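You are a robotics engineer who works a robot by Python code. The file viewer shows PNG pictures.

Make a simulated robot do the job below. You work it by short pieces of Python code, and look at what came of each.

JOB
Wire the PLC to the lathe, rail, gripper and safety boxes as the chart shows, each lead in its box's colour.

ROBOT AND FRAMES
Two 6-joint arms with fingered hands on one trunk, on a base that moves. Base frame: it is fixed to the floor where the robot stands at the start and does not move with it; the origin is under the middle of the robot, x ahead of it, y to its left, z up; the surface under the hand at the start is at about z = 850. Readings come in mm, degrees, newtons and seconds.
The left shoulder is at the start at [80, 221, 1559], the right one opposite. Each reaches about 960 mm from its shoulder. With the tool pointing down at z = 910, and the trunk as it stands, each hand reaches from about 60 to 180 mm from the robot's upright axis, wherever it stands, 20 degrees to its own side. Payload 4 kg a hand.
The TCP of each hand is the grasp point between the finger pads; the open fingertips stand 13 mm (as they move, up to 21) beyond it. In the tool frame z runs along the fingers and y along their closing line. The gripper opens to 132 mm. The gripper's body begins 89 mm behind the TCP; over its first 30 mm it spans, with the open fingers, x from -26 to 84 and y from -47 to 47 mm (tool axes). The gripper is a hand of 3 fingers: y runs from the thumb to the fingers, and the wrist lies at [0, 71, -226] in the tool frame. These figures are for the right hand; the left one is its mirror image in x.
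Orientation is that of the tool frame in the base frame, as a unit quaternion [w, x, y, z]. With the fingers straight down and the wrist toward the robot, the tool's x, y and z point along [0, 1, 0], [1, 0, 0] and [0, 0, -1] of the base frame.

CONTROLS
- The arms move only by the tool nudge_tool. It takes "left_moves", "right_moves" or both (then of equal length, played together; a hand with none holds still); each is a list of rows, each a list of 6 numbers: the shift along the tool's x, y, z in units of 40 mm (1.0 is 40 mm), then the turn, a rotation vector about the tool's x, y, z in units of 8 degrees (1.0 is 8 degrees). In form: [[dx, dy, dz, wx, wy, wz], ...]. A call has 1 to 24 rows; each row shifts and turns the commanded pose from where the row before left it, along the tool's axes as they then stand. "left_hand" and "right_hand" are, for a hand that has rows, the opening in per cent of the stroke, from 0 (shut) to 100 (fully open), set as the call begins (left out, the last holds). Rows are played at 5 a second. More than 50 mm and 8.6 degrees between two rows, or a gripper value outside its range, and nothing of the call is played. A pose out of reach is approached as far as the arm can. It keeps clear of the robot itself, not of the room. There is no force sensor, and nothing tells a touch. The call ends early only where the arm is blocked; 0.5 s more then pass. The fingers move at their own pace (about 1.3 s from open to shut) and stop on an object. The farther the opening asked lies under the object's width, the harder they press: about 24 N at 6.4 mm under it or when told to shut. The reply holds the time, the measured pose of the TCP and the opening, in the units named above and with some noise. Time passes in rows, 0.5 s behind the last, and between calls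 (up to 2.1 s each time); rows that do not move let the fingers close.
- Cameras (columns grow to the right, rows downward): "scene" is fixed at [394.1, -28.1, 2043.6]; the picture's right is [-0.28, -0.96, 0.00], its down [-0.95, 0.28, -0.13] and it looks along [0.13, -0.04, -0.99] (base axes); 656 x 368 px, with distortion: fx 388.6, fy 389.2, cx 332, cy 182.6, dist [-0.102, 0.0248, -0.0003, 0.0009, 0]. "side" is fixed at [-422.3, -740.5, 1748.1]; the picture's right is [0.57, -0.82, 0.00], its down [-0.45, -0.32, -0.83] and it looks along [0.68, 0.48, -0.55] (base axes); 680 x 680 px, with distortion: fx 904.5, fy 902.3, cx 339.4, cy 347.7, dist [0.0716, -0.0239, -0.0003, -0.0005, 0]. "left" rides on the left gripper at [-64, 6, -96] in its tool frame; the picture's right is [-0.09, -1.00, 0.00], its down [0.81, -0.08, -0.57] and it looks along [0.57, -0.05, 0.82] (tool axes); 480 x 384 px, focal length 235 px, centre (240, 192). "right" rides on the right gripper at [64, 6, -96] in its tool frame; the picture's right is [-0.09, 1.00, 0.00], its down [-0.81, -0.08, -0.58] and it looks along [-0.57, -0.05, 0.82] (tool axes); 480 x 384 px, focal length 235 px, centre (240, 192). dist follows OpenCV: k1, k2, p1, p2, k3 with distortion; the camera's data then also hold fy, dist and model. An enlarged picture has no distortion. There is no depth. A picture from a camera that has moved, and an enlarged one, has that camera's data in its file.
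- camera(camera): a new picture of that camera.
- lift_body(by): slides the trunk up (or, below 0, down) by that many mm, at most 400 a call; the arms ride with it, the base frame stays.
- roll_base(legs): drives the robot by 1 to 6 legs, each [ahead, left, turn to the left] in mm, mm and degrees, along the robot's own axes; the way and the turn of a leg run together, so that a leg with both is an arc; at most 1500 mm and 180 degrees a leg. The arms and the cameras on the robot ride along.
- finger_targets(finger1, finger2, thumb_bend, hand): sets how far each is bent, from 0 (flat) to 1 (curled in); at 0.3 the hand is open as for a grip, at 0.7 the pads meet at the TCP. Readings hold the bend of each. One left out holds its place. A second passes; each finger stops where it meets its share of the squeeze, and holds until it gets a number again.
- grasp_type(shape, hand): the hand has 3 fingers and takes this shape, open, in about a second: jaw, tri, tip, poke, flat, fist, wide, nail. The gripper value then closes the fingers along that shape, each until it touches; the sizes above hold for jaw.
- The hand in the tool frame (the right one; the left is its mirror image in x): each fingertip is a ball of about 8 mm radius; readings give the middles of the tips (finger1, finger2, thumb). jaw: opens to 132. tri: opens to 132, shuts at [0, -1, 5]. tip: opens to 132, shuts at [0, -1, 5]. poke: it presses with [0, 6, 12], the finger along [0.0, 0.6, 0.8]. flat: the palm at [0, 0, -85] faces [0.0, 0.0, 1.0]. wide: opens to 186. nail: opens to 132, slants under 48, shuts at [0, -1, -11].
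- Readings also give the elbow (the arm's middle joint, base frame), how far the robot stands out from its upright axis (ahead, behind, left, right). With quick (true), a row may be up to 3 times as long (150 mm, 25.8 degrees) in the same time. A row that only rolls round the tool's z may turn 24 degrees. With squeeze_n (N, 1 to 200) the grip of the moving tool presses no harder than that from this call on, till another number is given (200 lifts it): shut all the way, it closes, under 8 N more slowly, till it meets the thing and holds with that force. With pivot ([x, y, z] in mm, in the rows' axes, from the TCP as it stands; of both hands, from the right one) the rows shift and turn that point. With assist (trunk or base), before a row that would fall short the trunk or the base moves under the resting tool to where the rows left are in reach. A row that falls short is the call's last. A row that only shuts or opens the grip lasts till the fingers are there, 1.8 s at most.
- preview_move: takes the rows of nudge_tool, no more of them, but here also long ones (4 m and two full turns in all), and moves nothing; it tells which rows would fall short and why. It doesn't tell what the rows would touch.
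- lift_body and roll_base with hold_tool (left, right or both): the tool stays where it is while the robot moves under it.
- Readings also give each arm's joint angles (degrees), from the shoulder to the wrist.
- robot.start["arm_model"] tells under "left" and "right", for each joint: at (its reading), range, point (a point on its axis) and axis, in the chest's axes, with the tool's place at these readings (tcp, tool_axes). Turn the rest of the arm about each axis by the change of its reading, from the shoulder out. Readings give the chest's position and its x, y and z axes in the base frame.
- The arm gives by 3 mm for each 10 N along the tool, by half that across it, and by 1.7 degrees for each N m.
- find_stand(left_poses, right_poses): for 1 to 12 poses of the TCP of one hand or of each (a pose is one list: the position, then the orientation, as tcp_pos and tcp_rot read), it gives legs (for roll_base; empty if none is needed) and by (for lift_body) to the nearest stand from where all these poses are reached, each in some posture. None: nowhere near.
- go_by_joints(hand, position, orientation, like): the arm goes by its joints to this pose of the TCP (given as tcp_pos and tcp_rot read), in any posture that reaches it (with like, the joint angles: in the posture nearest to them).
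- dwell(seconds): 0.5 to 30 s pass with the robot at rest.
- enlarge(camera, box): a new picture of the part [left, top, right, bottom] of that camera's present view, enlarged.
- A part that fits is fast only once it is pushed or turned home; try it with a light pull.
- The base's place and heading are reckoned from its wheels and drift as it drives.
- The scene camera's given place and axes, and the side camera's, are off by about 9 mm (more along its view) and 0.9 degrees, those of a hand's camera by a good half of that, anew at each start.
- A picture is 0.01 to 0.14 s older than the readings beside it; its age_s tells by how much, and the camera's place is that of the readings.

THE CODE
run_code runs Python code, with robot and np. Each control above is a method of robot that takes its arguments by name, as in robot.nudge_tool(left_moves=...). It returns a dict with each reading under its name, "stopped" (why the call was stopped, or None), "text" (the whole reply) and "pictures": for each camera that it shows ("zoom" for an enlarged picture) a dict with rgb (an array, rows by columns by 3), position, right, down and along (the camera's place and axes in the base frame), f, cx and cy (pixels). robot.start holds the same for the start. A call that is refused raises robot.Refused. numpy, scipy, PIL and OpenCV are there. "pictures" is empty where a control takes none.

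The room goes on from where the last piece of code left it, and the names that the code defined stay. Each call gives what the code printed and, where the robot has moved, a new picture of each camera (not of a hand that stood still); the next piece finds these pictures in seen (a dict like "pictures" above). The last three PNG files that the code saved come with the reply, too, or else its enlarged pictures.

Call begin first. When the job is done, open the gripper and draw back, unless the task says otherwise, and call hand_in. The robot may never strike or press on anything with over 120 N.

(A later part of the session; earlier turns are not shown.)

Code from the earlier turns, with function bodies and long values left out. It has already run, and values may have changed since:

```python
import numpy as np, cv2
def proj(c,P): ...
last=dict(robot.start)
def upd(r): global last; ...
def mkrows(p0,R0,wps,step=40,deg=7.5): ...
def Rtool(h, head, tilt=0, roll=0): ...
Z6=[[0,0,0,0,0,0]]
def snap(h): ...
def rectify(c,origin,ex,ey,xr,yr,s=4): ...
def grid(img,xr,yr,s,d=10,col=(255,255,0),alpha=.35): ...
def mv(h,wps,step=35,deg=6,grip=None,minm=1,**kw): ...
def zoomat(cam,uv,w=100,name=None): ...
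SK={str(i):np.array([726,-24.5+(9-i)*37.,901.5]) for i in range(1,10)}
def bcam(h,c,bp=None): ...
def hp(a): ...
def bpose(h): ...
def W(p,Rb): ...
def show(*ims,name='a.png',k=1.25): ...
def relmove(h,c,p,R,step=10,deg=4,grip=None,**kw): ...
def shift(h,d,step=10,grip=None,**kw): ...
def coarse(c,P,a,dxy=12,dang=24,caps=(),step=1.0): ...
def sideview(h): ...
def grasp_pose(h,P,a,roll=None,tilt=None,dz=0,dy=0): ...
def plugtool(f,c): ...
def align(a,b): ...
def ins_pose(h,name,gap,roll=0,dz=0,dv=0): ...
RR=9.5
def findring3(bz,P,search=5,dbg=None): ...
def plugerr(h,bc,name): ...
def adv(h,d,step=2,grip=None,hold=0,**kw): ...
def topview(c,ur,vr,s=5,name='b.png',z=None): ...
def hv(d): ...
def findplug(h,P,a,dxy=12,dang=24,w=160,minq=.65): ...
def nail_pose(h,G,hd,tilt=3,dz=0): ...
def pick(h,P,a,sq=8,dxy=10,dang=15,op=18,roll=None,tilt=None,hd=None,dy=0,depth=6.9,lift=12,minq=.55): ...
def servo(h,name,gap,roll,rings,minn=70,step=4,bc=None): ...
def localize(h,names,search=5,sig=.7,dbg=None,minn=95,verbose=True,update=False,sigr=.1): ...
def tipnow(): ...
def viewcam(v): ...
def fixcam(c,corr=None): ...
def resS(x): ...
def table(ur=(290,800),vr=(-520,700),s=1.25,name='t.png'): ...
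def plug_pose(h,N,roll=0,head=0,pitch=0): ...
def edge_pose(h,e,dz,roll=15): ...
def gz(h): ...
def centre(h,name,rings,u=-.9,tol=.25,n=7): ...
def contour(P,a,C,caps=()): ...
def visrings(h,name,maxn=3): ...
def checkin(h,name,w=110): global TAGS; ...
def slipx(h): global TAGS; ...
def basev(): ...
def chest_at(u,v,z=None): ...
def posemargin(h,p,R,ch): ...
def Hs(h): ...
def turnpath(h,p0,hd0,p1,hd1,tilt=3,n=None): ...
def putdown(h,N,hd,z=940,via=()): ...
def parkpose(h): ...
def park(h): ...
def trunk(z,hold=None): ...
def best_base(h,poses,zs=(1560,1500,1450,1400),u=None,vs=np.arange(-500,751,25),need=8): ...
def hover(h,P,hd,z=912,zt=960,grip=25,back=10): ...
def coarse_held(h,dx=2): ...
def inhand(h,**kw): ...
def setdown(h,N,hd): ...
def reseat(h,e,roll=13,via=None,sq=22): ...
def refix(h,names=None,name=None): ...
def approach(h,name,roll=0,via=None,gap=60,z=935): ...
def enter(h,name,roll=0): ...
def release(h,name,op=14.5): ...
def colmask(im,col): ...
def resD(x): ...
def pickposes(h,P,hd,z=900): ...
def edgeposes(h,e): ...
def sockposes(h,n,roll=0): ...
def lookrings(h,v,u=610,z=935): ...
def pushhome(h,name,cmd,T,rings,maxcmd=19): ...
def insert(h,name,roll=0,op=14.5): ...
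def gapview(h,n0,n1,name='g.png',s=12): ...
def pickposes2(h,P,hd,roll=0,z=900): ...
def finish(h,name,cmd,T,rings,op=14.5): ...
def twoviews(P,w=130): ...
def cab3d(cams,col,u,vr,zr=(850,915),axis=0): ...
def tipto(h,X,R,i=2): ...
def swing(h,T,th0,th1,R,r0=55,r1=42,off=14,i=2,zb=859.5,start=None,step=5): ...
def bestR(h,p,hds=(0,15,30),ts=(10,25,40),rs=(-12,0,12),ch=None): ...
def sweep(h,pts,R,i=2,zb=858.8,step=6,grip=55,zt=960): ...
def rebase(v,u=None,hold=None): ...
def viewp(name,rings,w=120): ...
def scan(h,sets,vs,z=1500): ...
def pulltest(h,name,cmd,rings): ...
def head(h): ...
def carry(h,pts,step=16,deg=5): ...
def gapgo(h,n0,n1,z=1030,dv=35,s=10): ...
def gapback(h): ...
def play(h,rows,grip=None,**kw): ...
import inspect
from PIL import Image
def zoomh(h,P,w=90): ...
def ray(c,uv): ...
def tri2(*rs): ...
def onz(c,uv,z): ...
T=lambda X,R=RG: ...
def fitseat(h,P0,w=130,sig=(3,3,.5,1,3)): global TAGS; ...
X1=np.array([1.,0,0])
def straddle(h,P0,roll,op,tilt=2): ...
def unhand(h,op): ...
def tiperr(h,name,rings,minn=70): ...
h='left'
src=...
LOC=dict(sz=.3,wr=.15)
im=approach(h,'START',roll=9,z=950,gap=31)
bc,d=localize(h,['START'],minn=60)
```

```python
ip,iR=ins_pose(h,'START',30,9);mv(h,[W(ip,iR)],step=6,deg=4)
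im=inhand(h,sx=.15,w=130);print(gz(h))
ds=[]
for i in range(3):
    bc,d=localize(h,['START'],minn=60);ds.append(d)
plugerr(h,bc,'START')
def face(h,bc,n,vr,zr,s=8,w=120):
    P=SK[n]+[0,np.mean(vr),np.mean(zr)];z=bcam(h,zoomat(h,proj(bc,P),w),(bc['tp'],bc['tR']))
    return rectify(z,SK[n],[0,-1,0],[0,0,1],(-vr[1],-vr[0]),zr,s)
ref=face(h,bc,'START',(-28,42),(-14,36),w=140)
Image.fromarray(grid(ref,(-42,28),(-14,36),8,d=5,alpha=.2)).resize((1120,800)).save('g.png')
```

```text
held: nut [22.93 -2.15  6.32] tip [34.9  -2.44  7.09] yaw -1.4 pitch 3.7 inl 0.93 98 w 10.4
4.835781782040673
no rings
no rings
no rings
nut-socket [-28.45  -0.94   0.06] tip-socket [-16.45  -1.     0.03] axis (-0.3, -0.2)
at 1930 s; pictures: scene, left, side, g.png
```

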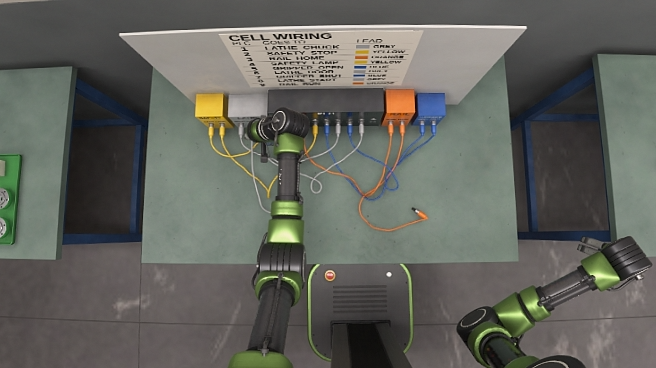

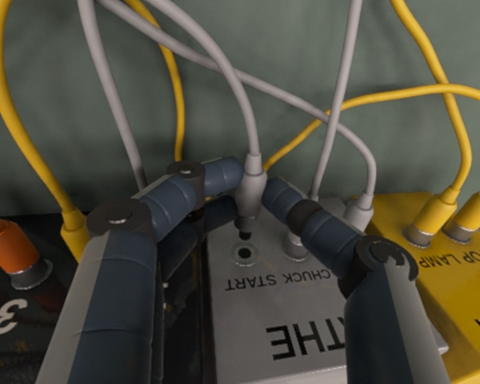

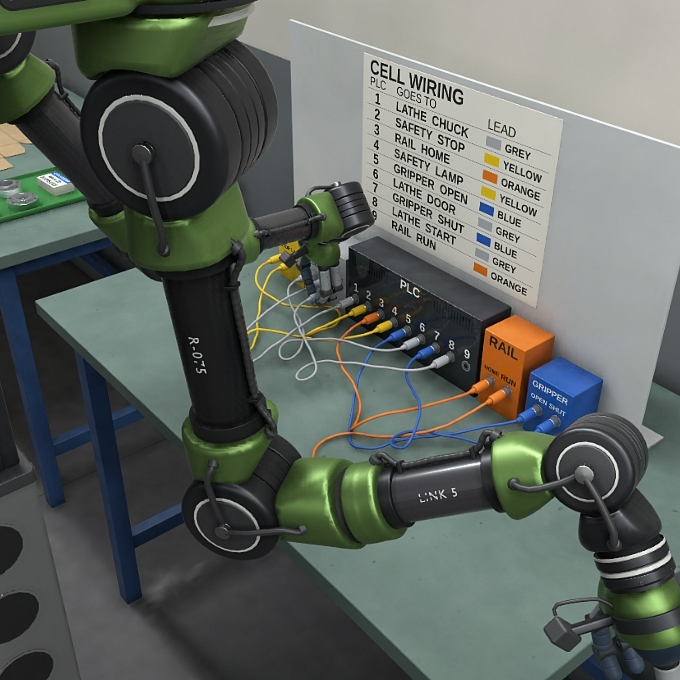

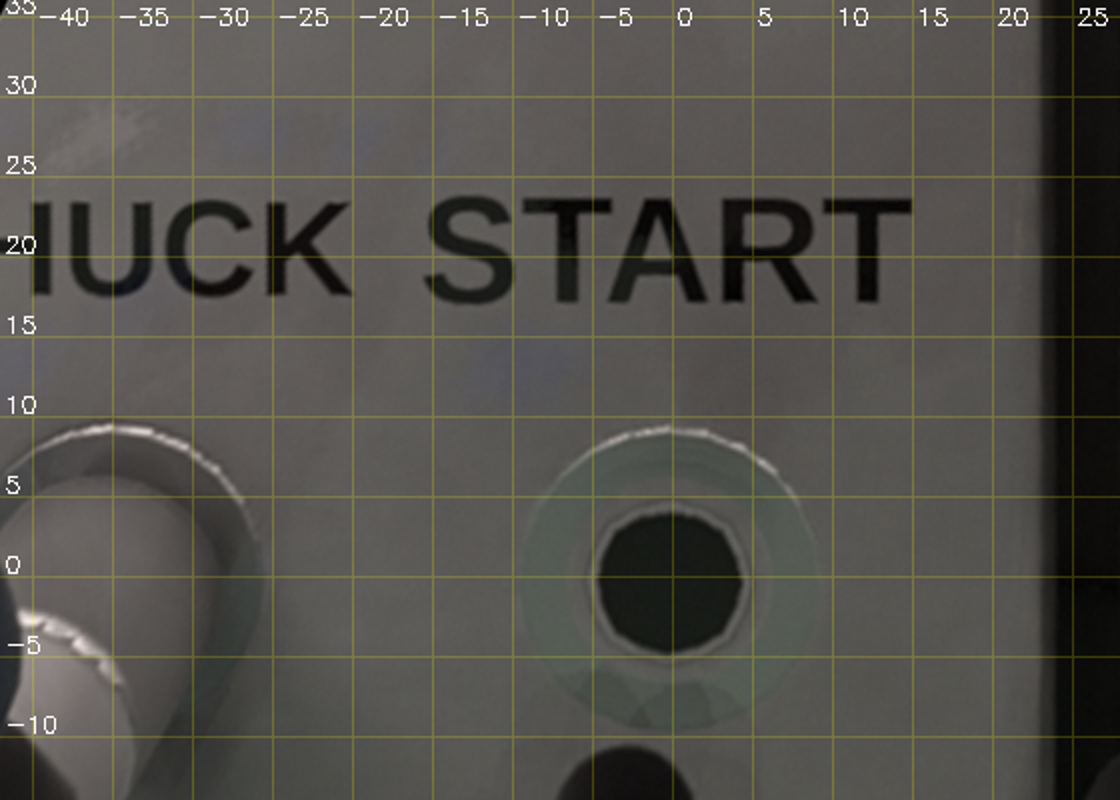

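```python
TEMPL={};_loc_rings=localize
def learn(n,ref,vr=(-28,42),zr=(-14,36),s=8,tv=(-17,17),tz=(15,26),thr=None):
    g=ref.astype(np.float32).mean(2);X=-vr[1]+(np.arange(g.shape[1]))/s;Z=zr[1]-(np.arange(g.shape[0]))/s;XX,ZZ=np.meshgrid(X,Z)
    rr=np.hypot(XX,ZZ);th=(np.median(g[rr<3])+np.median(g[(rr>5.2)&(rr<6)]))/2 if thr is None else thr;m=(g<th)&(rr<5.6)
    off=np.array([-XX[m].mean(),ZZ[m].mean()]);print('hole',off,'r',np.sqrt(m.sum()/np.pi)/s)
    x0,x1=int((vr[1]-tv[1])*s),int((vr[1]-tv[0])*s);y0,y1=int((zr[1]-tz[1])*s),int((zr[1]-tz[0])*s)
    TEMPL[n]=dict(t=g[y0:y1,x0:x1].copy(),tv=tv,tz=tz,off=off)
def localize(h,names,search=5,sig=.7,dbg=None,minn=95,verbose=True,update=False,sigr=.1):
    ns=[n for n in names if n in TEMPL]
    if not ns: return _loc_rings(h,names,search,sig,dbg,minn,verbose,update,sigr)
    n=ns[0];t=TEMPL[n];c=snap(h);bc=bcam(h,c);m=search;s=8
    g=face(h,bc,n,(t['tv'][0]-m,t['tv'][1]+m),(t['tz'][0]-m,t['tz'][1]+m),w=100).astype(np.float32).mean(2)
    r=cv2.matchTemplate(g,t['t'],cv2.TM_CCOEFF_NORMED);y,x=np.unravel_index(r.argmax(),r.shape)
    if r.max()<.55 or not(0<x<r.shape[1]-1 and 0<y<r.shape[0]-1): print('no landmark',r.max());return bc,None
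    pk=lambda a,b,c_:.5*(a-c_)/(a-2*b+c_);xs=x+pk(r[y,x-1],r[y,x],r[y,x+1]);ys=y+pk(r[y-1,x],r[y,x],r[y+1,x])
    dv,dz=-(xs/s-m)+t['off'][0],-(ys/s-m)+t['off'][1]
    C=bc['position'];Pt=SK[n]+[0,0,np.mean(t['tz'])];v=Pt-C;A=np.array([[-v[1]/v[0],1,0],[-v[2]/v[0],0,1]]);S=np.diag(np.array([sig,sig,LOC['sz']])**2)
    d=S@A.T@np.linalg.solve(A@S@A.T+np.eye(2)*.05**2,-np.array([dv,dz]))
    if verbose: print('landmark',n,round(float(r.max()),2),'d',d)
    bc=bcam(h,c,(bc['tp']+d,bc['tR']));bc['nr']=1
    return bc,d
learn('START',ref)
for i in range(2): bc,d=localize(h,['START']);plugerr(h,bc,'START')
print(visrings(h,'START'))
cmd,T_,rings,im0=enter(h,'START',9);show(im0,zoomat(h,(243,225),110)['rgb'])
```

```text
hole [ 0.22 -0.35] r 4.430662197910259
landmark START 0.99 d [ 0.36 -0.17  0.11]
nut-socket [-28.09  -1.11   0.17] tip-socket [-16.09  -1.17   0.14] axis (-0.3, -0.2)
landmark START 0.99 d [ 0.36 -0.17  0.11]
nut-socket [-28.09  -1.11   0.17] tip-socket [-16.09  -1.17   0.14] axis (-0.3, -0.2)
['START']
held: nut [22.93 -2.15  6.3 ] tip [34.9  -2.44  7.06] yaw -1.4 pitch 3.7 inl 0.92 98 w 10.4
landmark START 0.98 d [0.13 0.36 0.07]
nut-socket [-27.78  -0.35   0.34] tip-socket [-15.78  -0.3    0.32] axis (0.3, -0.1)
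  rings ['START']
  centred [-1.45  0.18  0.16] n 1 rings 1
  cmd 1.3 tip [-0.04  0.37  0.04]
  cmd 2.8 tip [ 2.6   0.46 -0.24]
at 1935 s; pictures: scene, left, side, a.png
```

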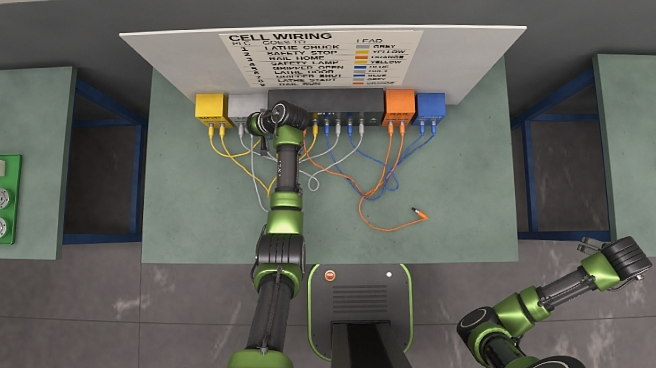

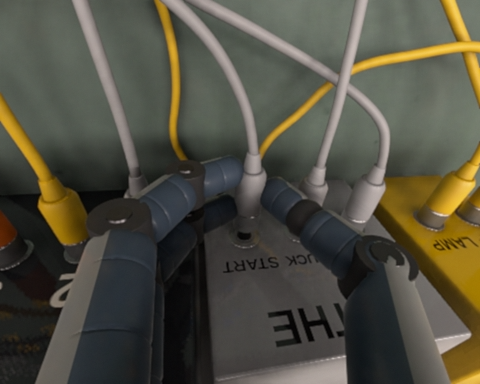

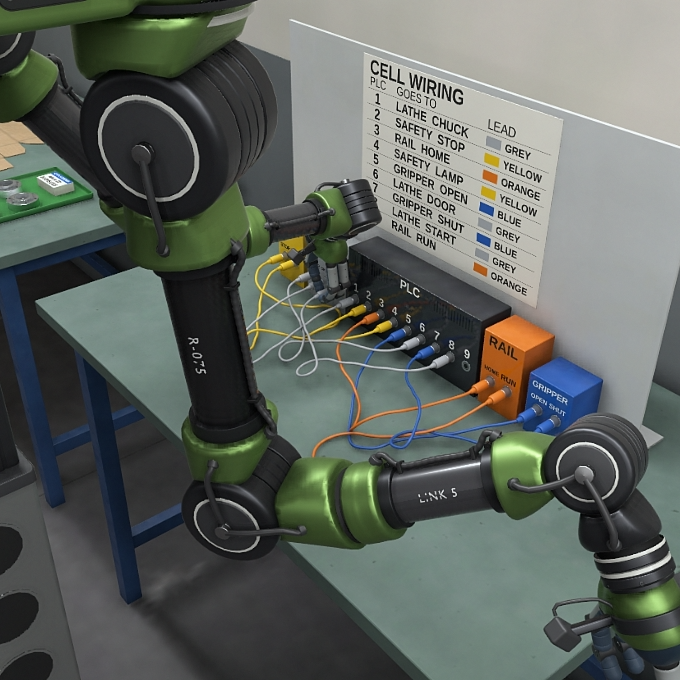

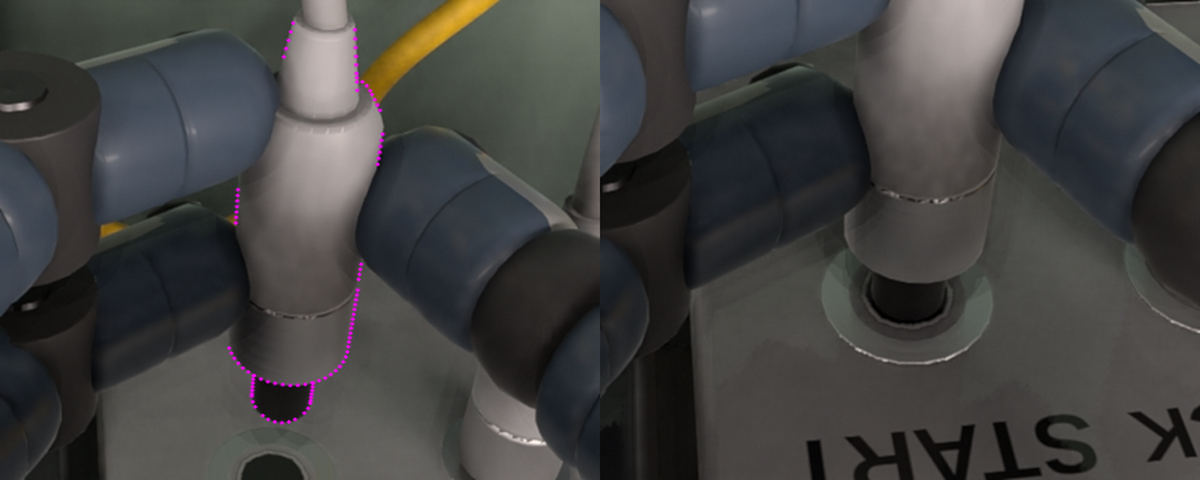

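```python
finish(h,'START',cmd,T_,rings,op=12)
```

```text
cmd 5.8 tip [ 5.43  0.43 -0.61] 1
  cmd 8.8 tip [6.26 0.38 0.09] 1
  cmd 11.8 tip [6.52 0.15 0.15] 1
  cmd 13.8 tip [ 8.2   0.34 -0.82] 1
  cmd 15.8 tip [11.1   0.2   0.45] 1
  cmd 17.8 tip [12.16  0.26  0.16] 1
  slip -0.46 q 0.92
  pull: tip [11.16 -0.59  1.13] 1
no rings
START CHECK nut-socket [0.12 0.35 0.36] axis (-0.1, 0.9) inl 0.82 137 rings None
at 1949 s; pictures: scene, left, side, a.png
```

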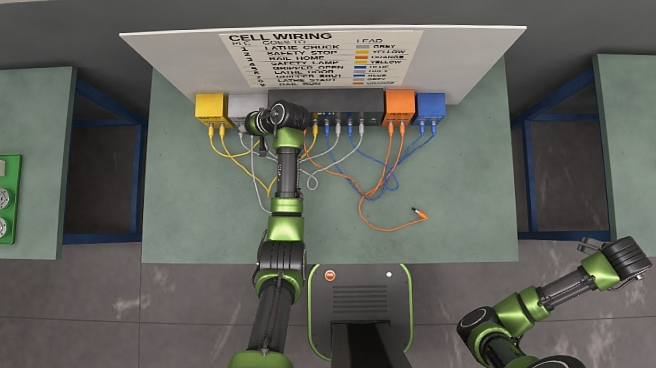

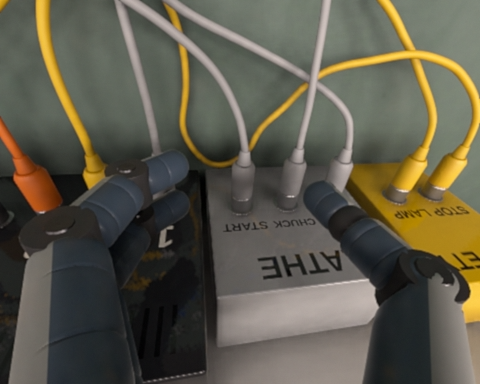

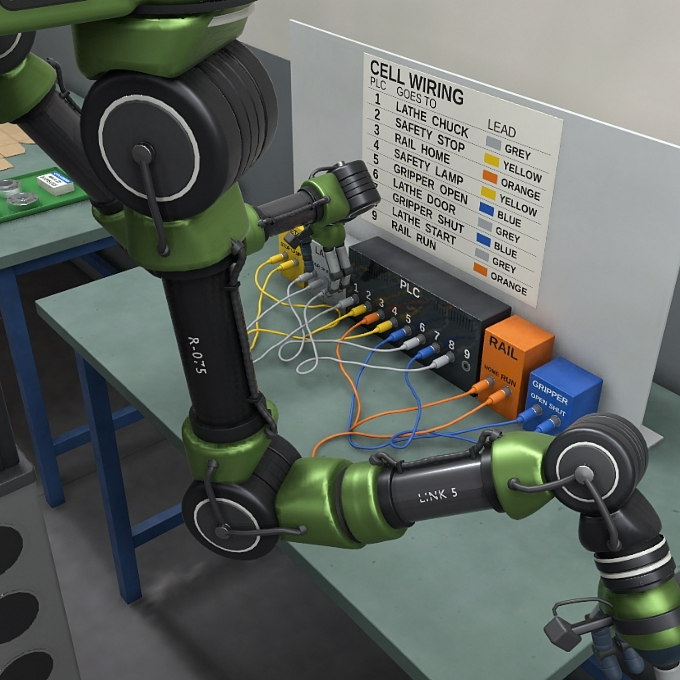

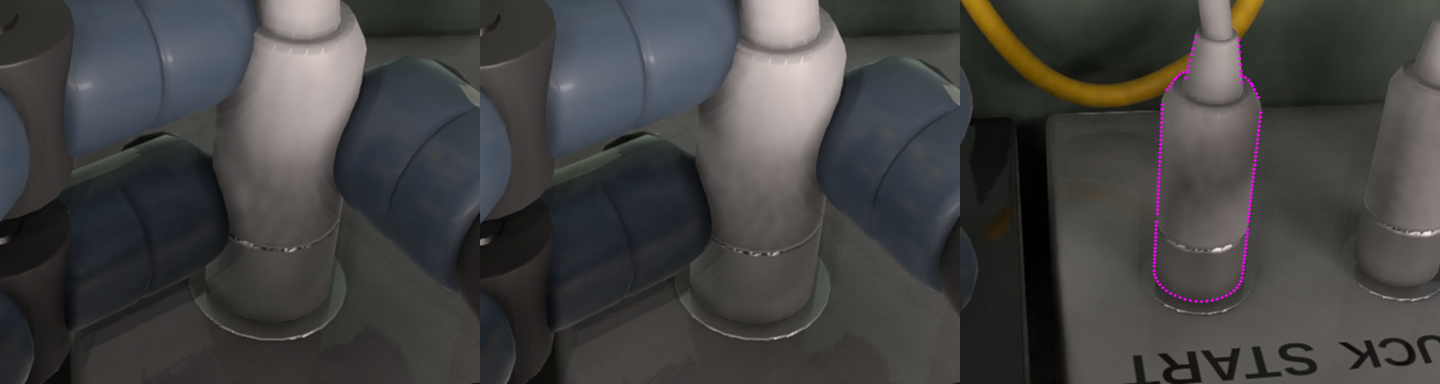

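```python
gapgo(h,'DOOR','START',dv=35);a=np.array(Image.open('g.png'));Image.fromarray(a).save('g1.png')
gapgo(h,'1','3',dv=35);Image.open('g.png').save('g2.png')
import os;os.remove('g.png')
```

```text
at 1956 s; pictures: scene, left, side, g1.png, g2.png
```

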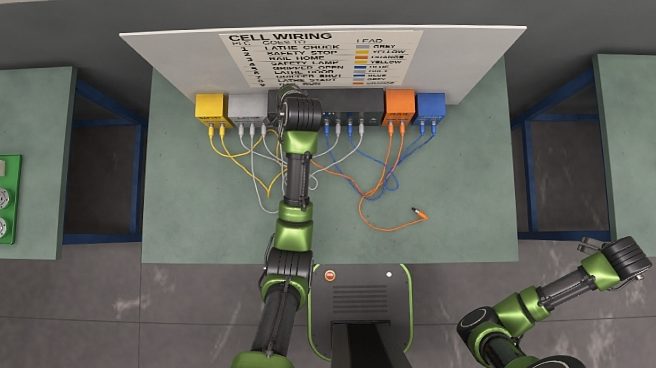

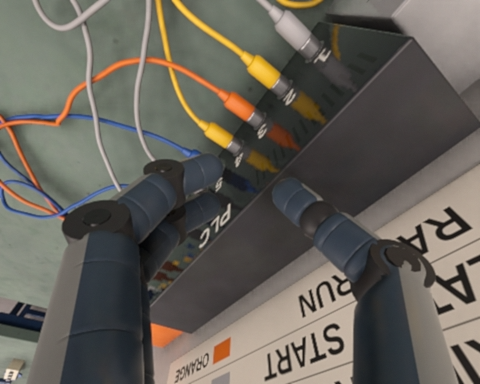

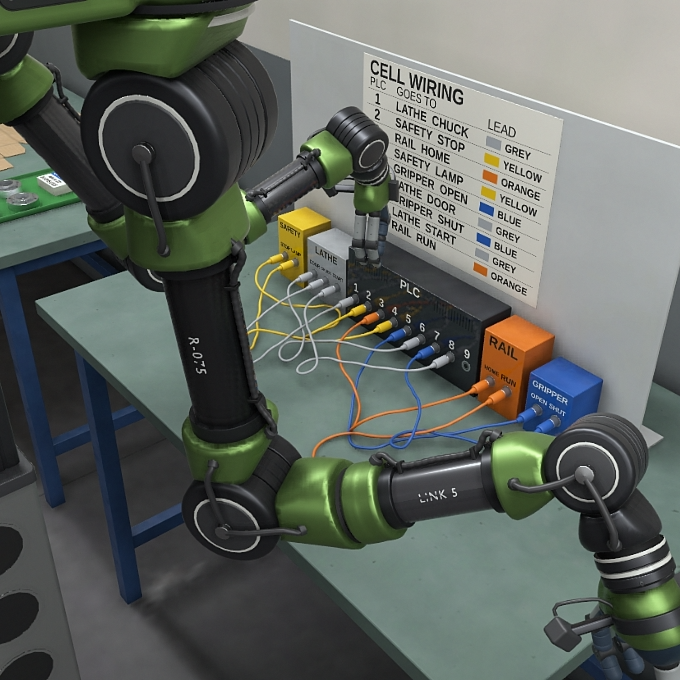

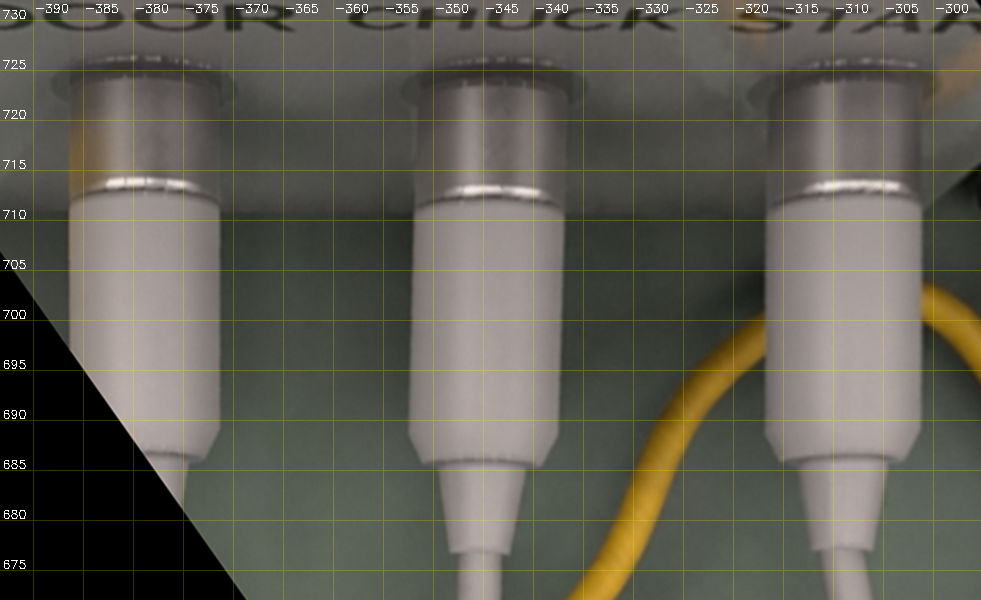

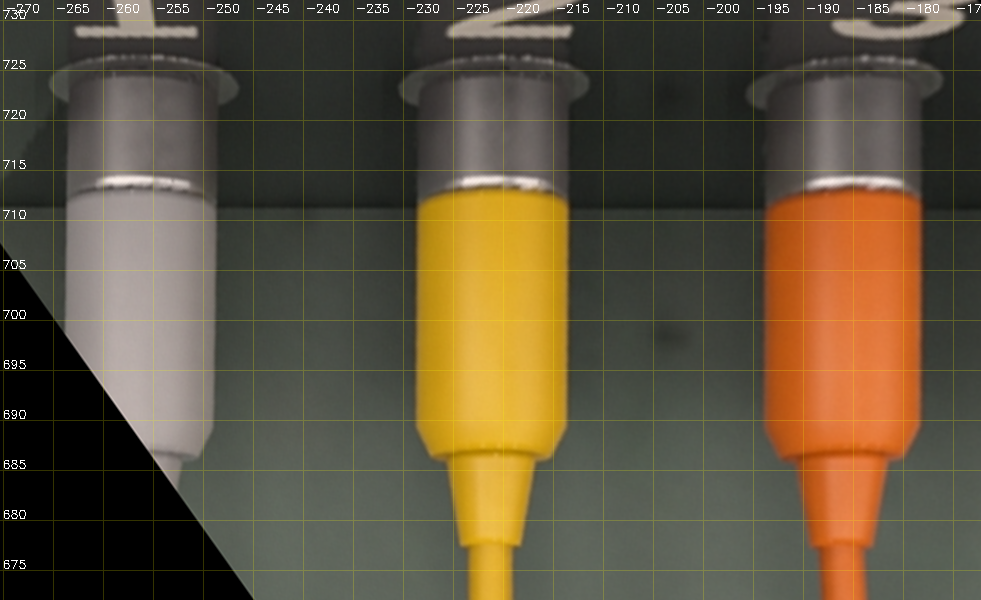

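```python
gapback(h)
n='CHUCK';P0=SK[n]-[.6,0,0];gp,gR=grasp_pose(h,P0,X1,roll=-3.5,tilt=2);hp_=gp-gR[:,2]*28
mv(h,[W([640,hp_[1],985],gR),W([682,hp_[1],948],gR),W(hp_,gR)],step=20,deg=5,grip=10.5)
f,c,im=fitseat(h,P0);print(SK[n],c['tp'],hp_,last[h+'_fingertips']);show(im)
```

```text
seat [723.05 344.12 901.98] (-1.1, 0.2) inl 0.81 142
[723.2  344.3  901.76] [699.46 346.84 936.62] [698.88 346.14 936.69] [[-11.7, 14.9, 4.9], [11.8, 15.5, 4.9], [0.7, -16.8, 3.9]]
at 1963 s; pictures: scene, left, side, a.png
```

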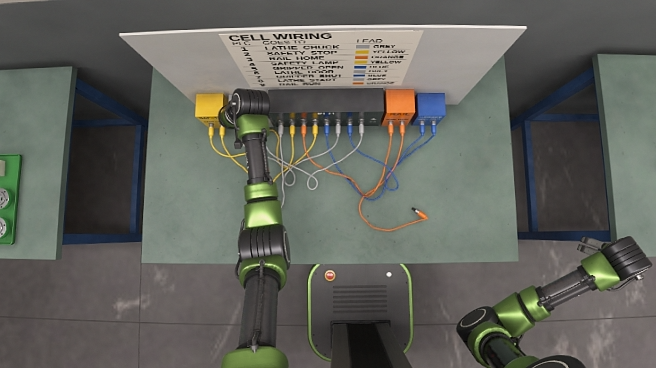

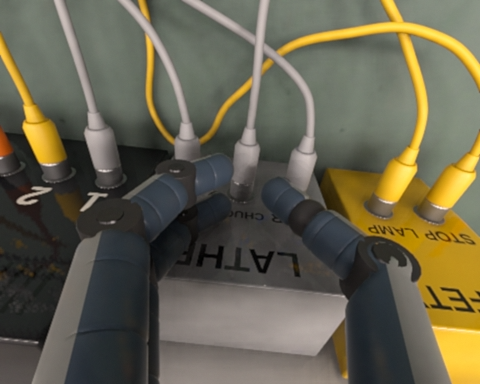

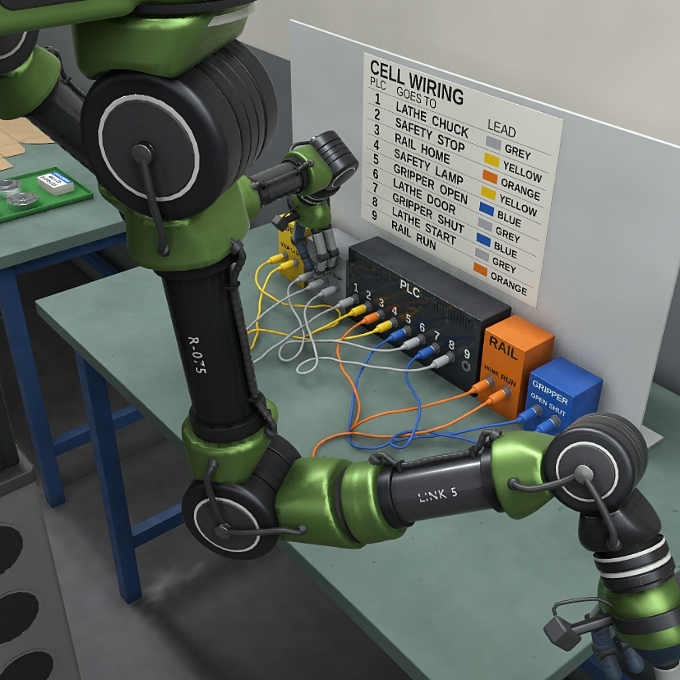

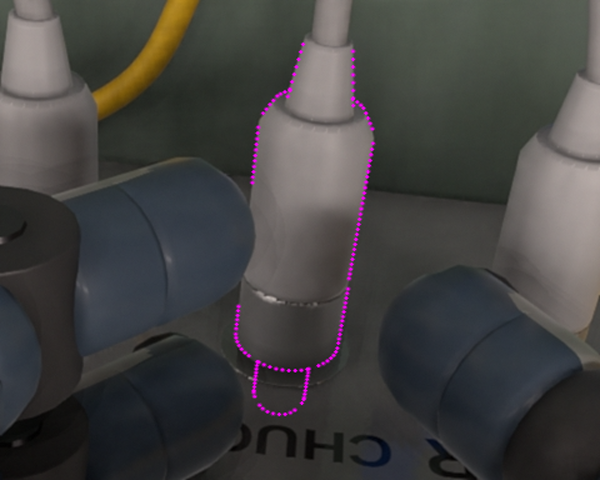

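```python
f,c,im,e=straddle(h,f['P'],-3.5,10.5);show(im,c['rgb'])
```

```text
seat [723.04 344.15 902.05] (-1.1, 0.1) inl 0.76 142
seat [722.32 344.36 902.84] (-1.1, 0.9) inl 0.77 140
 err [ 0.43 -0.42 14.89]
seat [722.34 343.92 907.8 ] (-1.3, 11.8) inl 0.6 149
 err [-0.14  0.07 -4.41] [[-11.7, 14.9, 4.9], [11.8, 15.5, 4.9], [0.7, -16.8, 3.9]]
at 1968 s; pictures: scene, left, side, a.png
```

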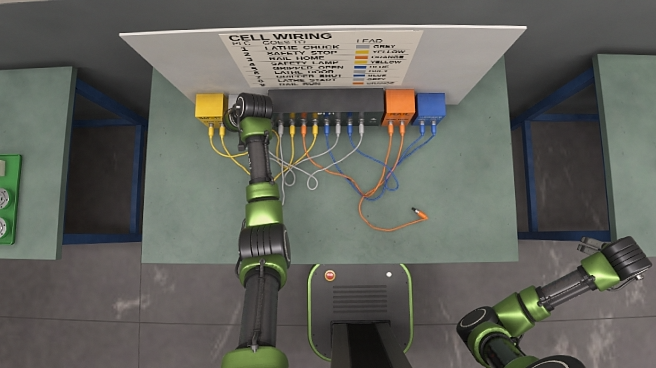

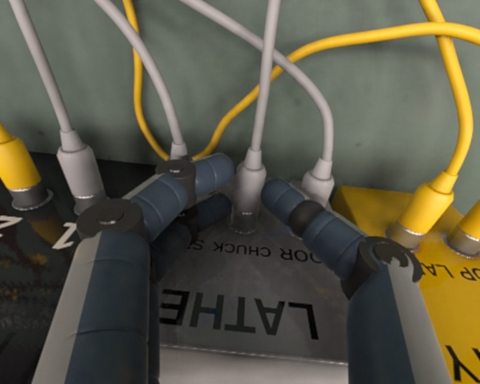

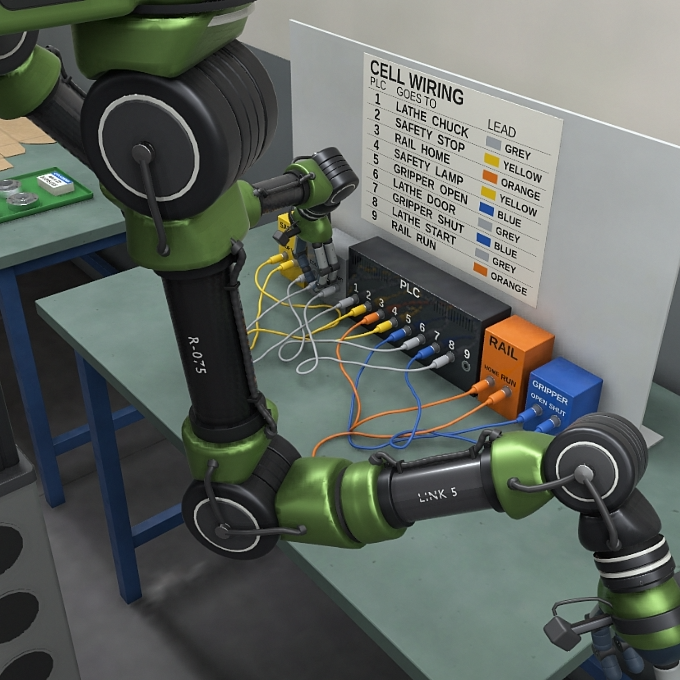

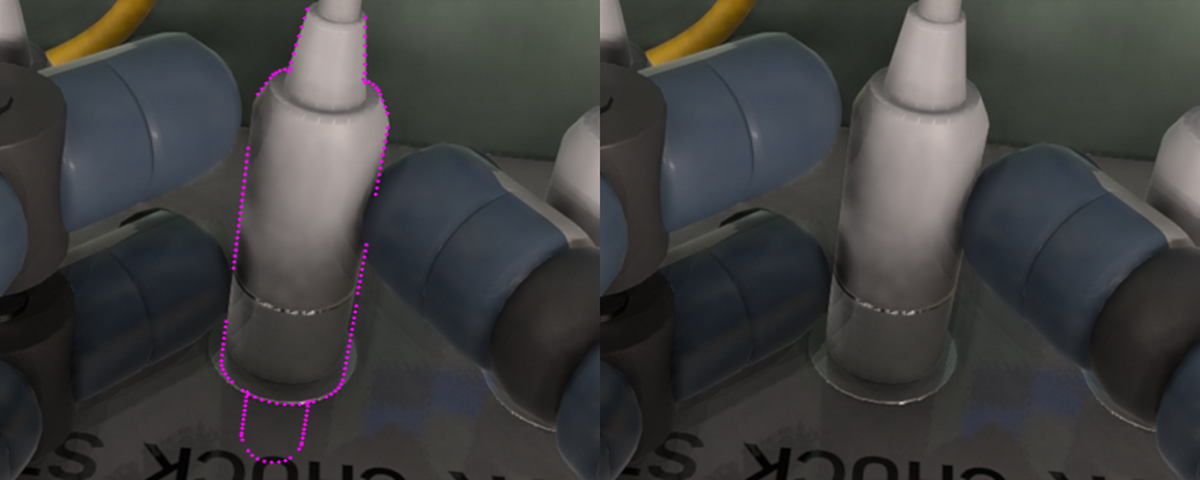

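```python
print(bpose(h)[0]);adv(h,[0,-.3,-.7],step=2)
upd(robot.nudge_tool(left_moves=Z6*5,left_hand=0,squeeze_n=16));print(last[h+'_grip_width'],last[h+'_fingertips'])
ims=[zoomat(h,(245,205),100)['rgb']];tot=0
for d in(4.5,2.5):
    adv(h,[d,-.3,0],step=1.5);tot+=d;upd(robot.dwell(seconds=.5));print(tot,bcam(h,snap(h))['tp']);ims.append(zoomat(h,(245,205),100)['rgb'])
adv(h,[-4.5,0,0],step=2);unhand(h,10.5)
gapgo(h,'DOOR','START',dv=35);show(*ims)
```

```text
[698.84 344.05 910.  ]
10.2 [[-11.6, 11.4, 5.7], [11.9, 11.8, 4.2], [0.5, -14.1, 2.5]]
4.5 [700.48 344.49 908.19]
7.0 [700.22 343.81 908.94]
at 1983 s; pictures: scene, left, side, g.png, a.png
```

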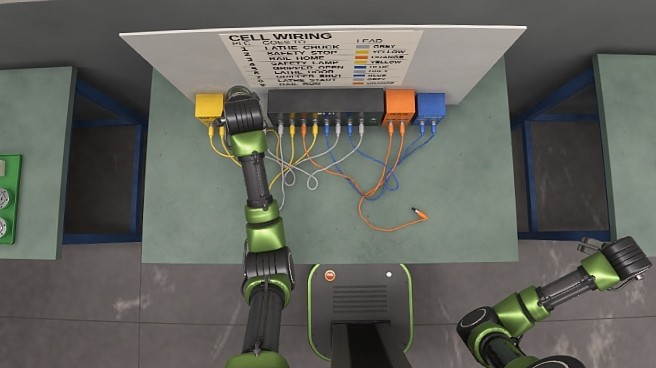

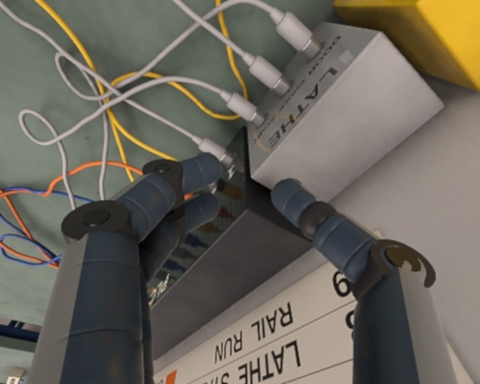

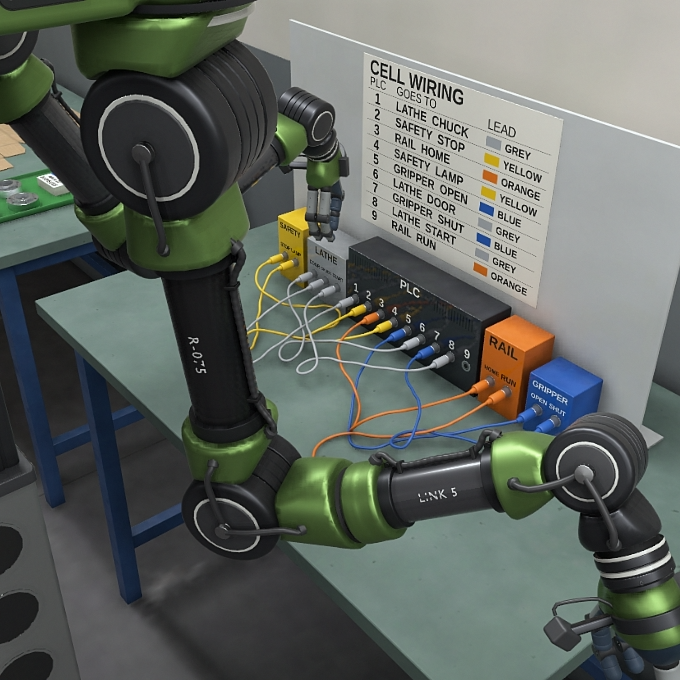

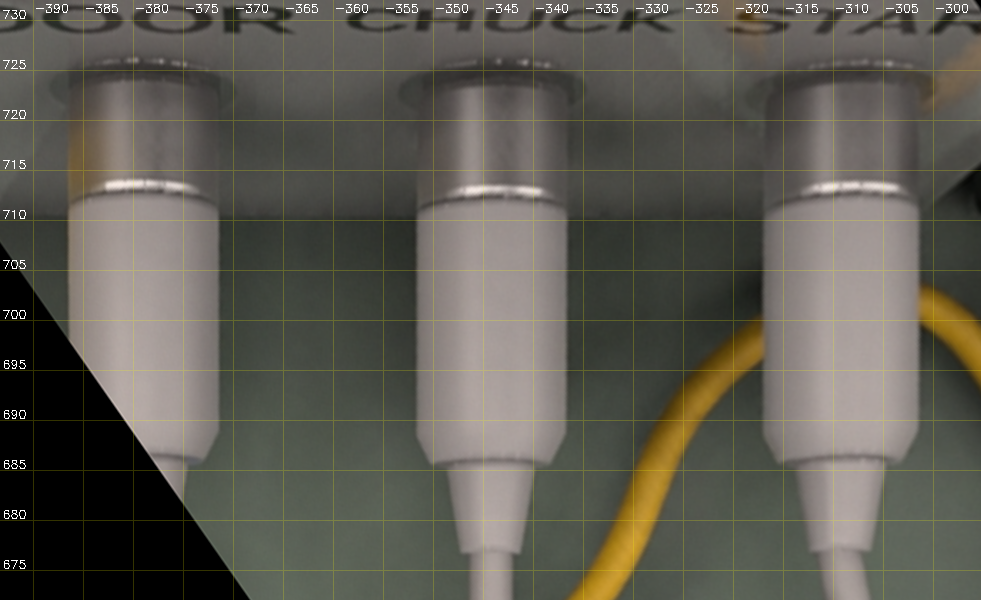

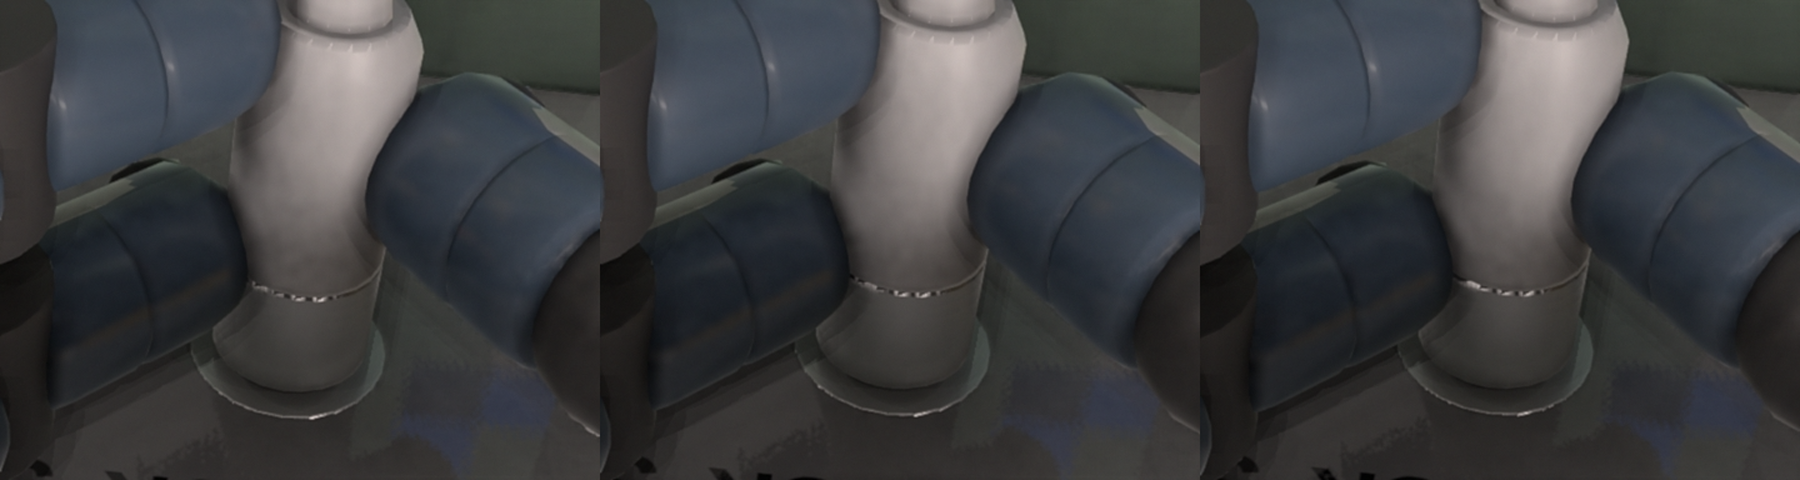

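```python
gapback(h)
n='CHUCK';P0=SK[n]-[.4,0,0];gp,gR=grasp_pose(h,P0,X1,roll=-3.5,tilt=2);hp_=gp-gR[:,2]*28
mv(h,[W([640,hp_[1],985],gR),W([682,hp_[1],948],gR),W(hp_,gR)],step=20,deg=5,grip=10.5)
def straddle(h,P0,roll,op,tilt=2):
    sg=(3,3,.05,.3,3)
    f,c,im0=fitseat(h,P0,sig=sg);gp,gR=grasp_pose(h,f['P']-[.5,0,0],X1,roll=roll,tilt=tilt)
    relmove(h,c,gp-gR[:,2]*16,gR,step=5,grip=op)
    f,c,im0=fitseat(h,np.r_[f['P'][:2],P0[2]],sig=sg);gp,gR=grasp_pose(h,np.r_[f['P'][:2],P0[2]]-[.5,0,0],X1,roll=roll,tilt=tilt)
    e=c['tR'].T@(gp-c['tp']);print(' err',e)
    play(h,mkrows(c['tp'],c['tR'],[(gp-gR[:,2]*15,gR),(gp,gR)],4));upd(robot.dwell(seconds=.5));c=bcam(h,snap(h));print(' at',c['tp'],gp)
    return im0,zoomat(h,(240,200),130)['rgb']
show(*straddle(h,P0,-3.5,10.5))
```

```text
seat [723.82 344.68 902.36] (0.1, 1.7) inl 0.81 131
seat [723.25 344.37 902.16] (0.1, 1.1) inl 0.77 128
 err [-0.54 -0.26 16.21]
 at [699.22 345.56 908.93] [700.   344.5  908.76]
at 1992 s; pictures: scene, left, side, a.png
```

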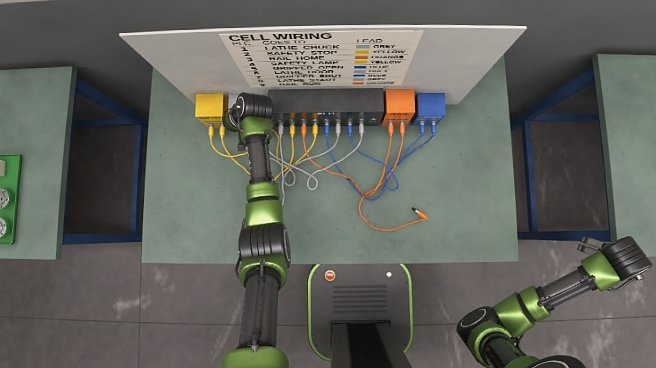

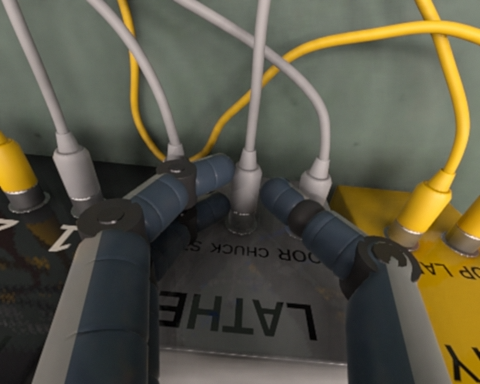

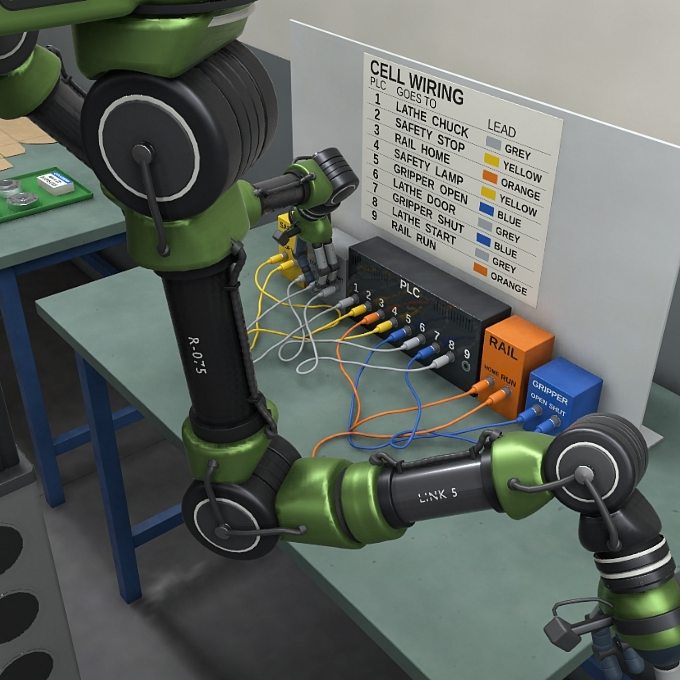

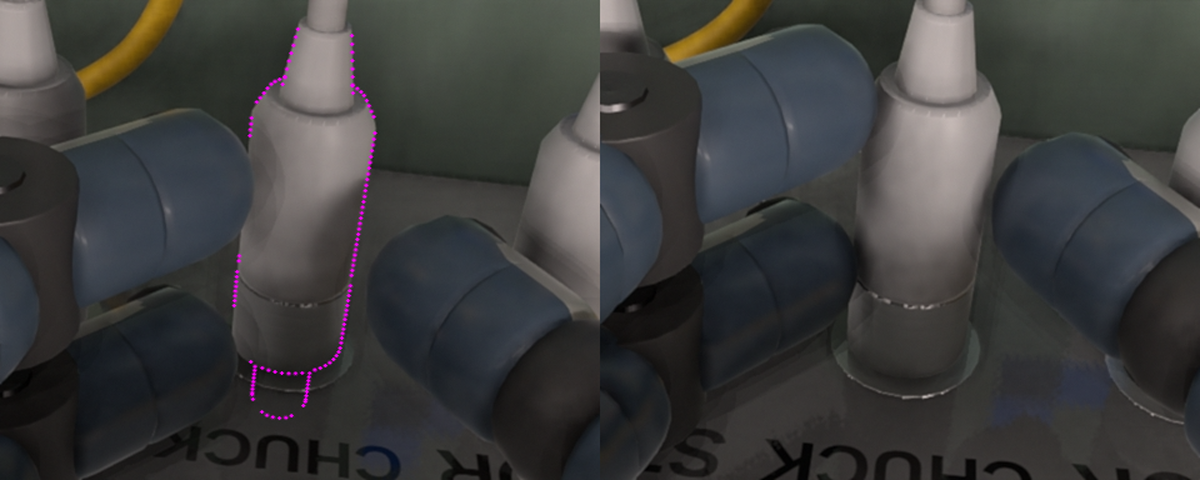

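```python
adv(h,[0,-.9,0],step=2)
upd(robot.nudge_tool(left_moves=Z6*5,left_hand=0,squeeze_n=22));print(last[h+'_grip_width'],last[h+'_fingertips'])
ims=[zoomat(h,(245,205),100)['rgb']]
adv(h,[8.5,0,0],step=1.5);ims.append(zoomat(h,(245,205),100)['rgb'])
for d in([0,0,.8],[0,0,-1.6],[0,.7,.8],[0,-1.4,0],[0,.7,0]): adv(h,d,step=2)
print(bcam(h,snap(h))['tp']);ims.append(zoomat(h,(245,205),100)['rgb'])
adv(h,[-5,0,0],step=2);unhand(h,10.5)
gapgo(h,'DOOR','START',dv=35);show(*ims)
```

```text
12.0 [[-11.5, 13.2, 4.9], [11.6, 13.2, 4.9], [0.2, -12.1, 3.1]]
[700.27 345.24 908.08]
at 2008 s; pictures: scene, left, side, g.png, a.png
```

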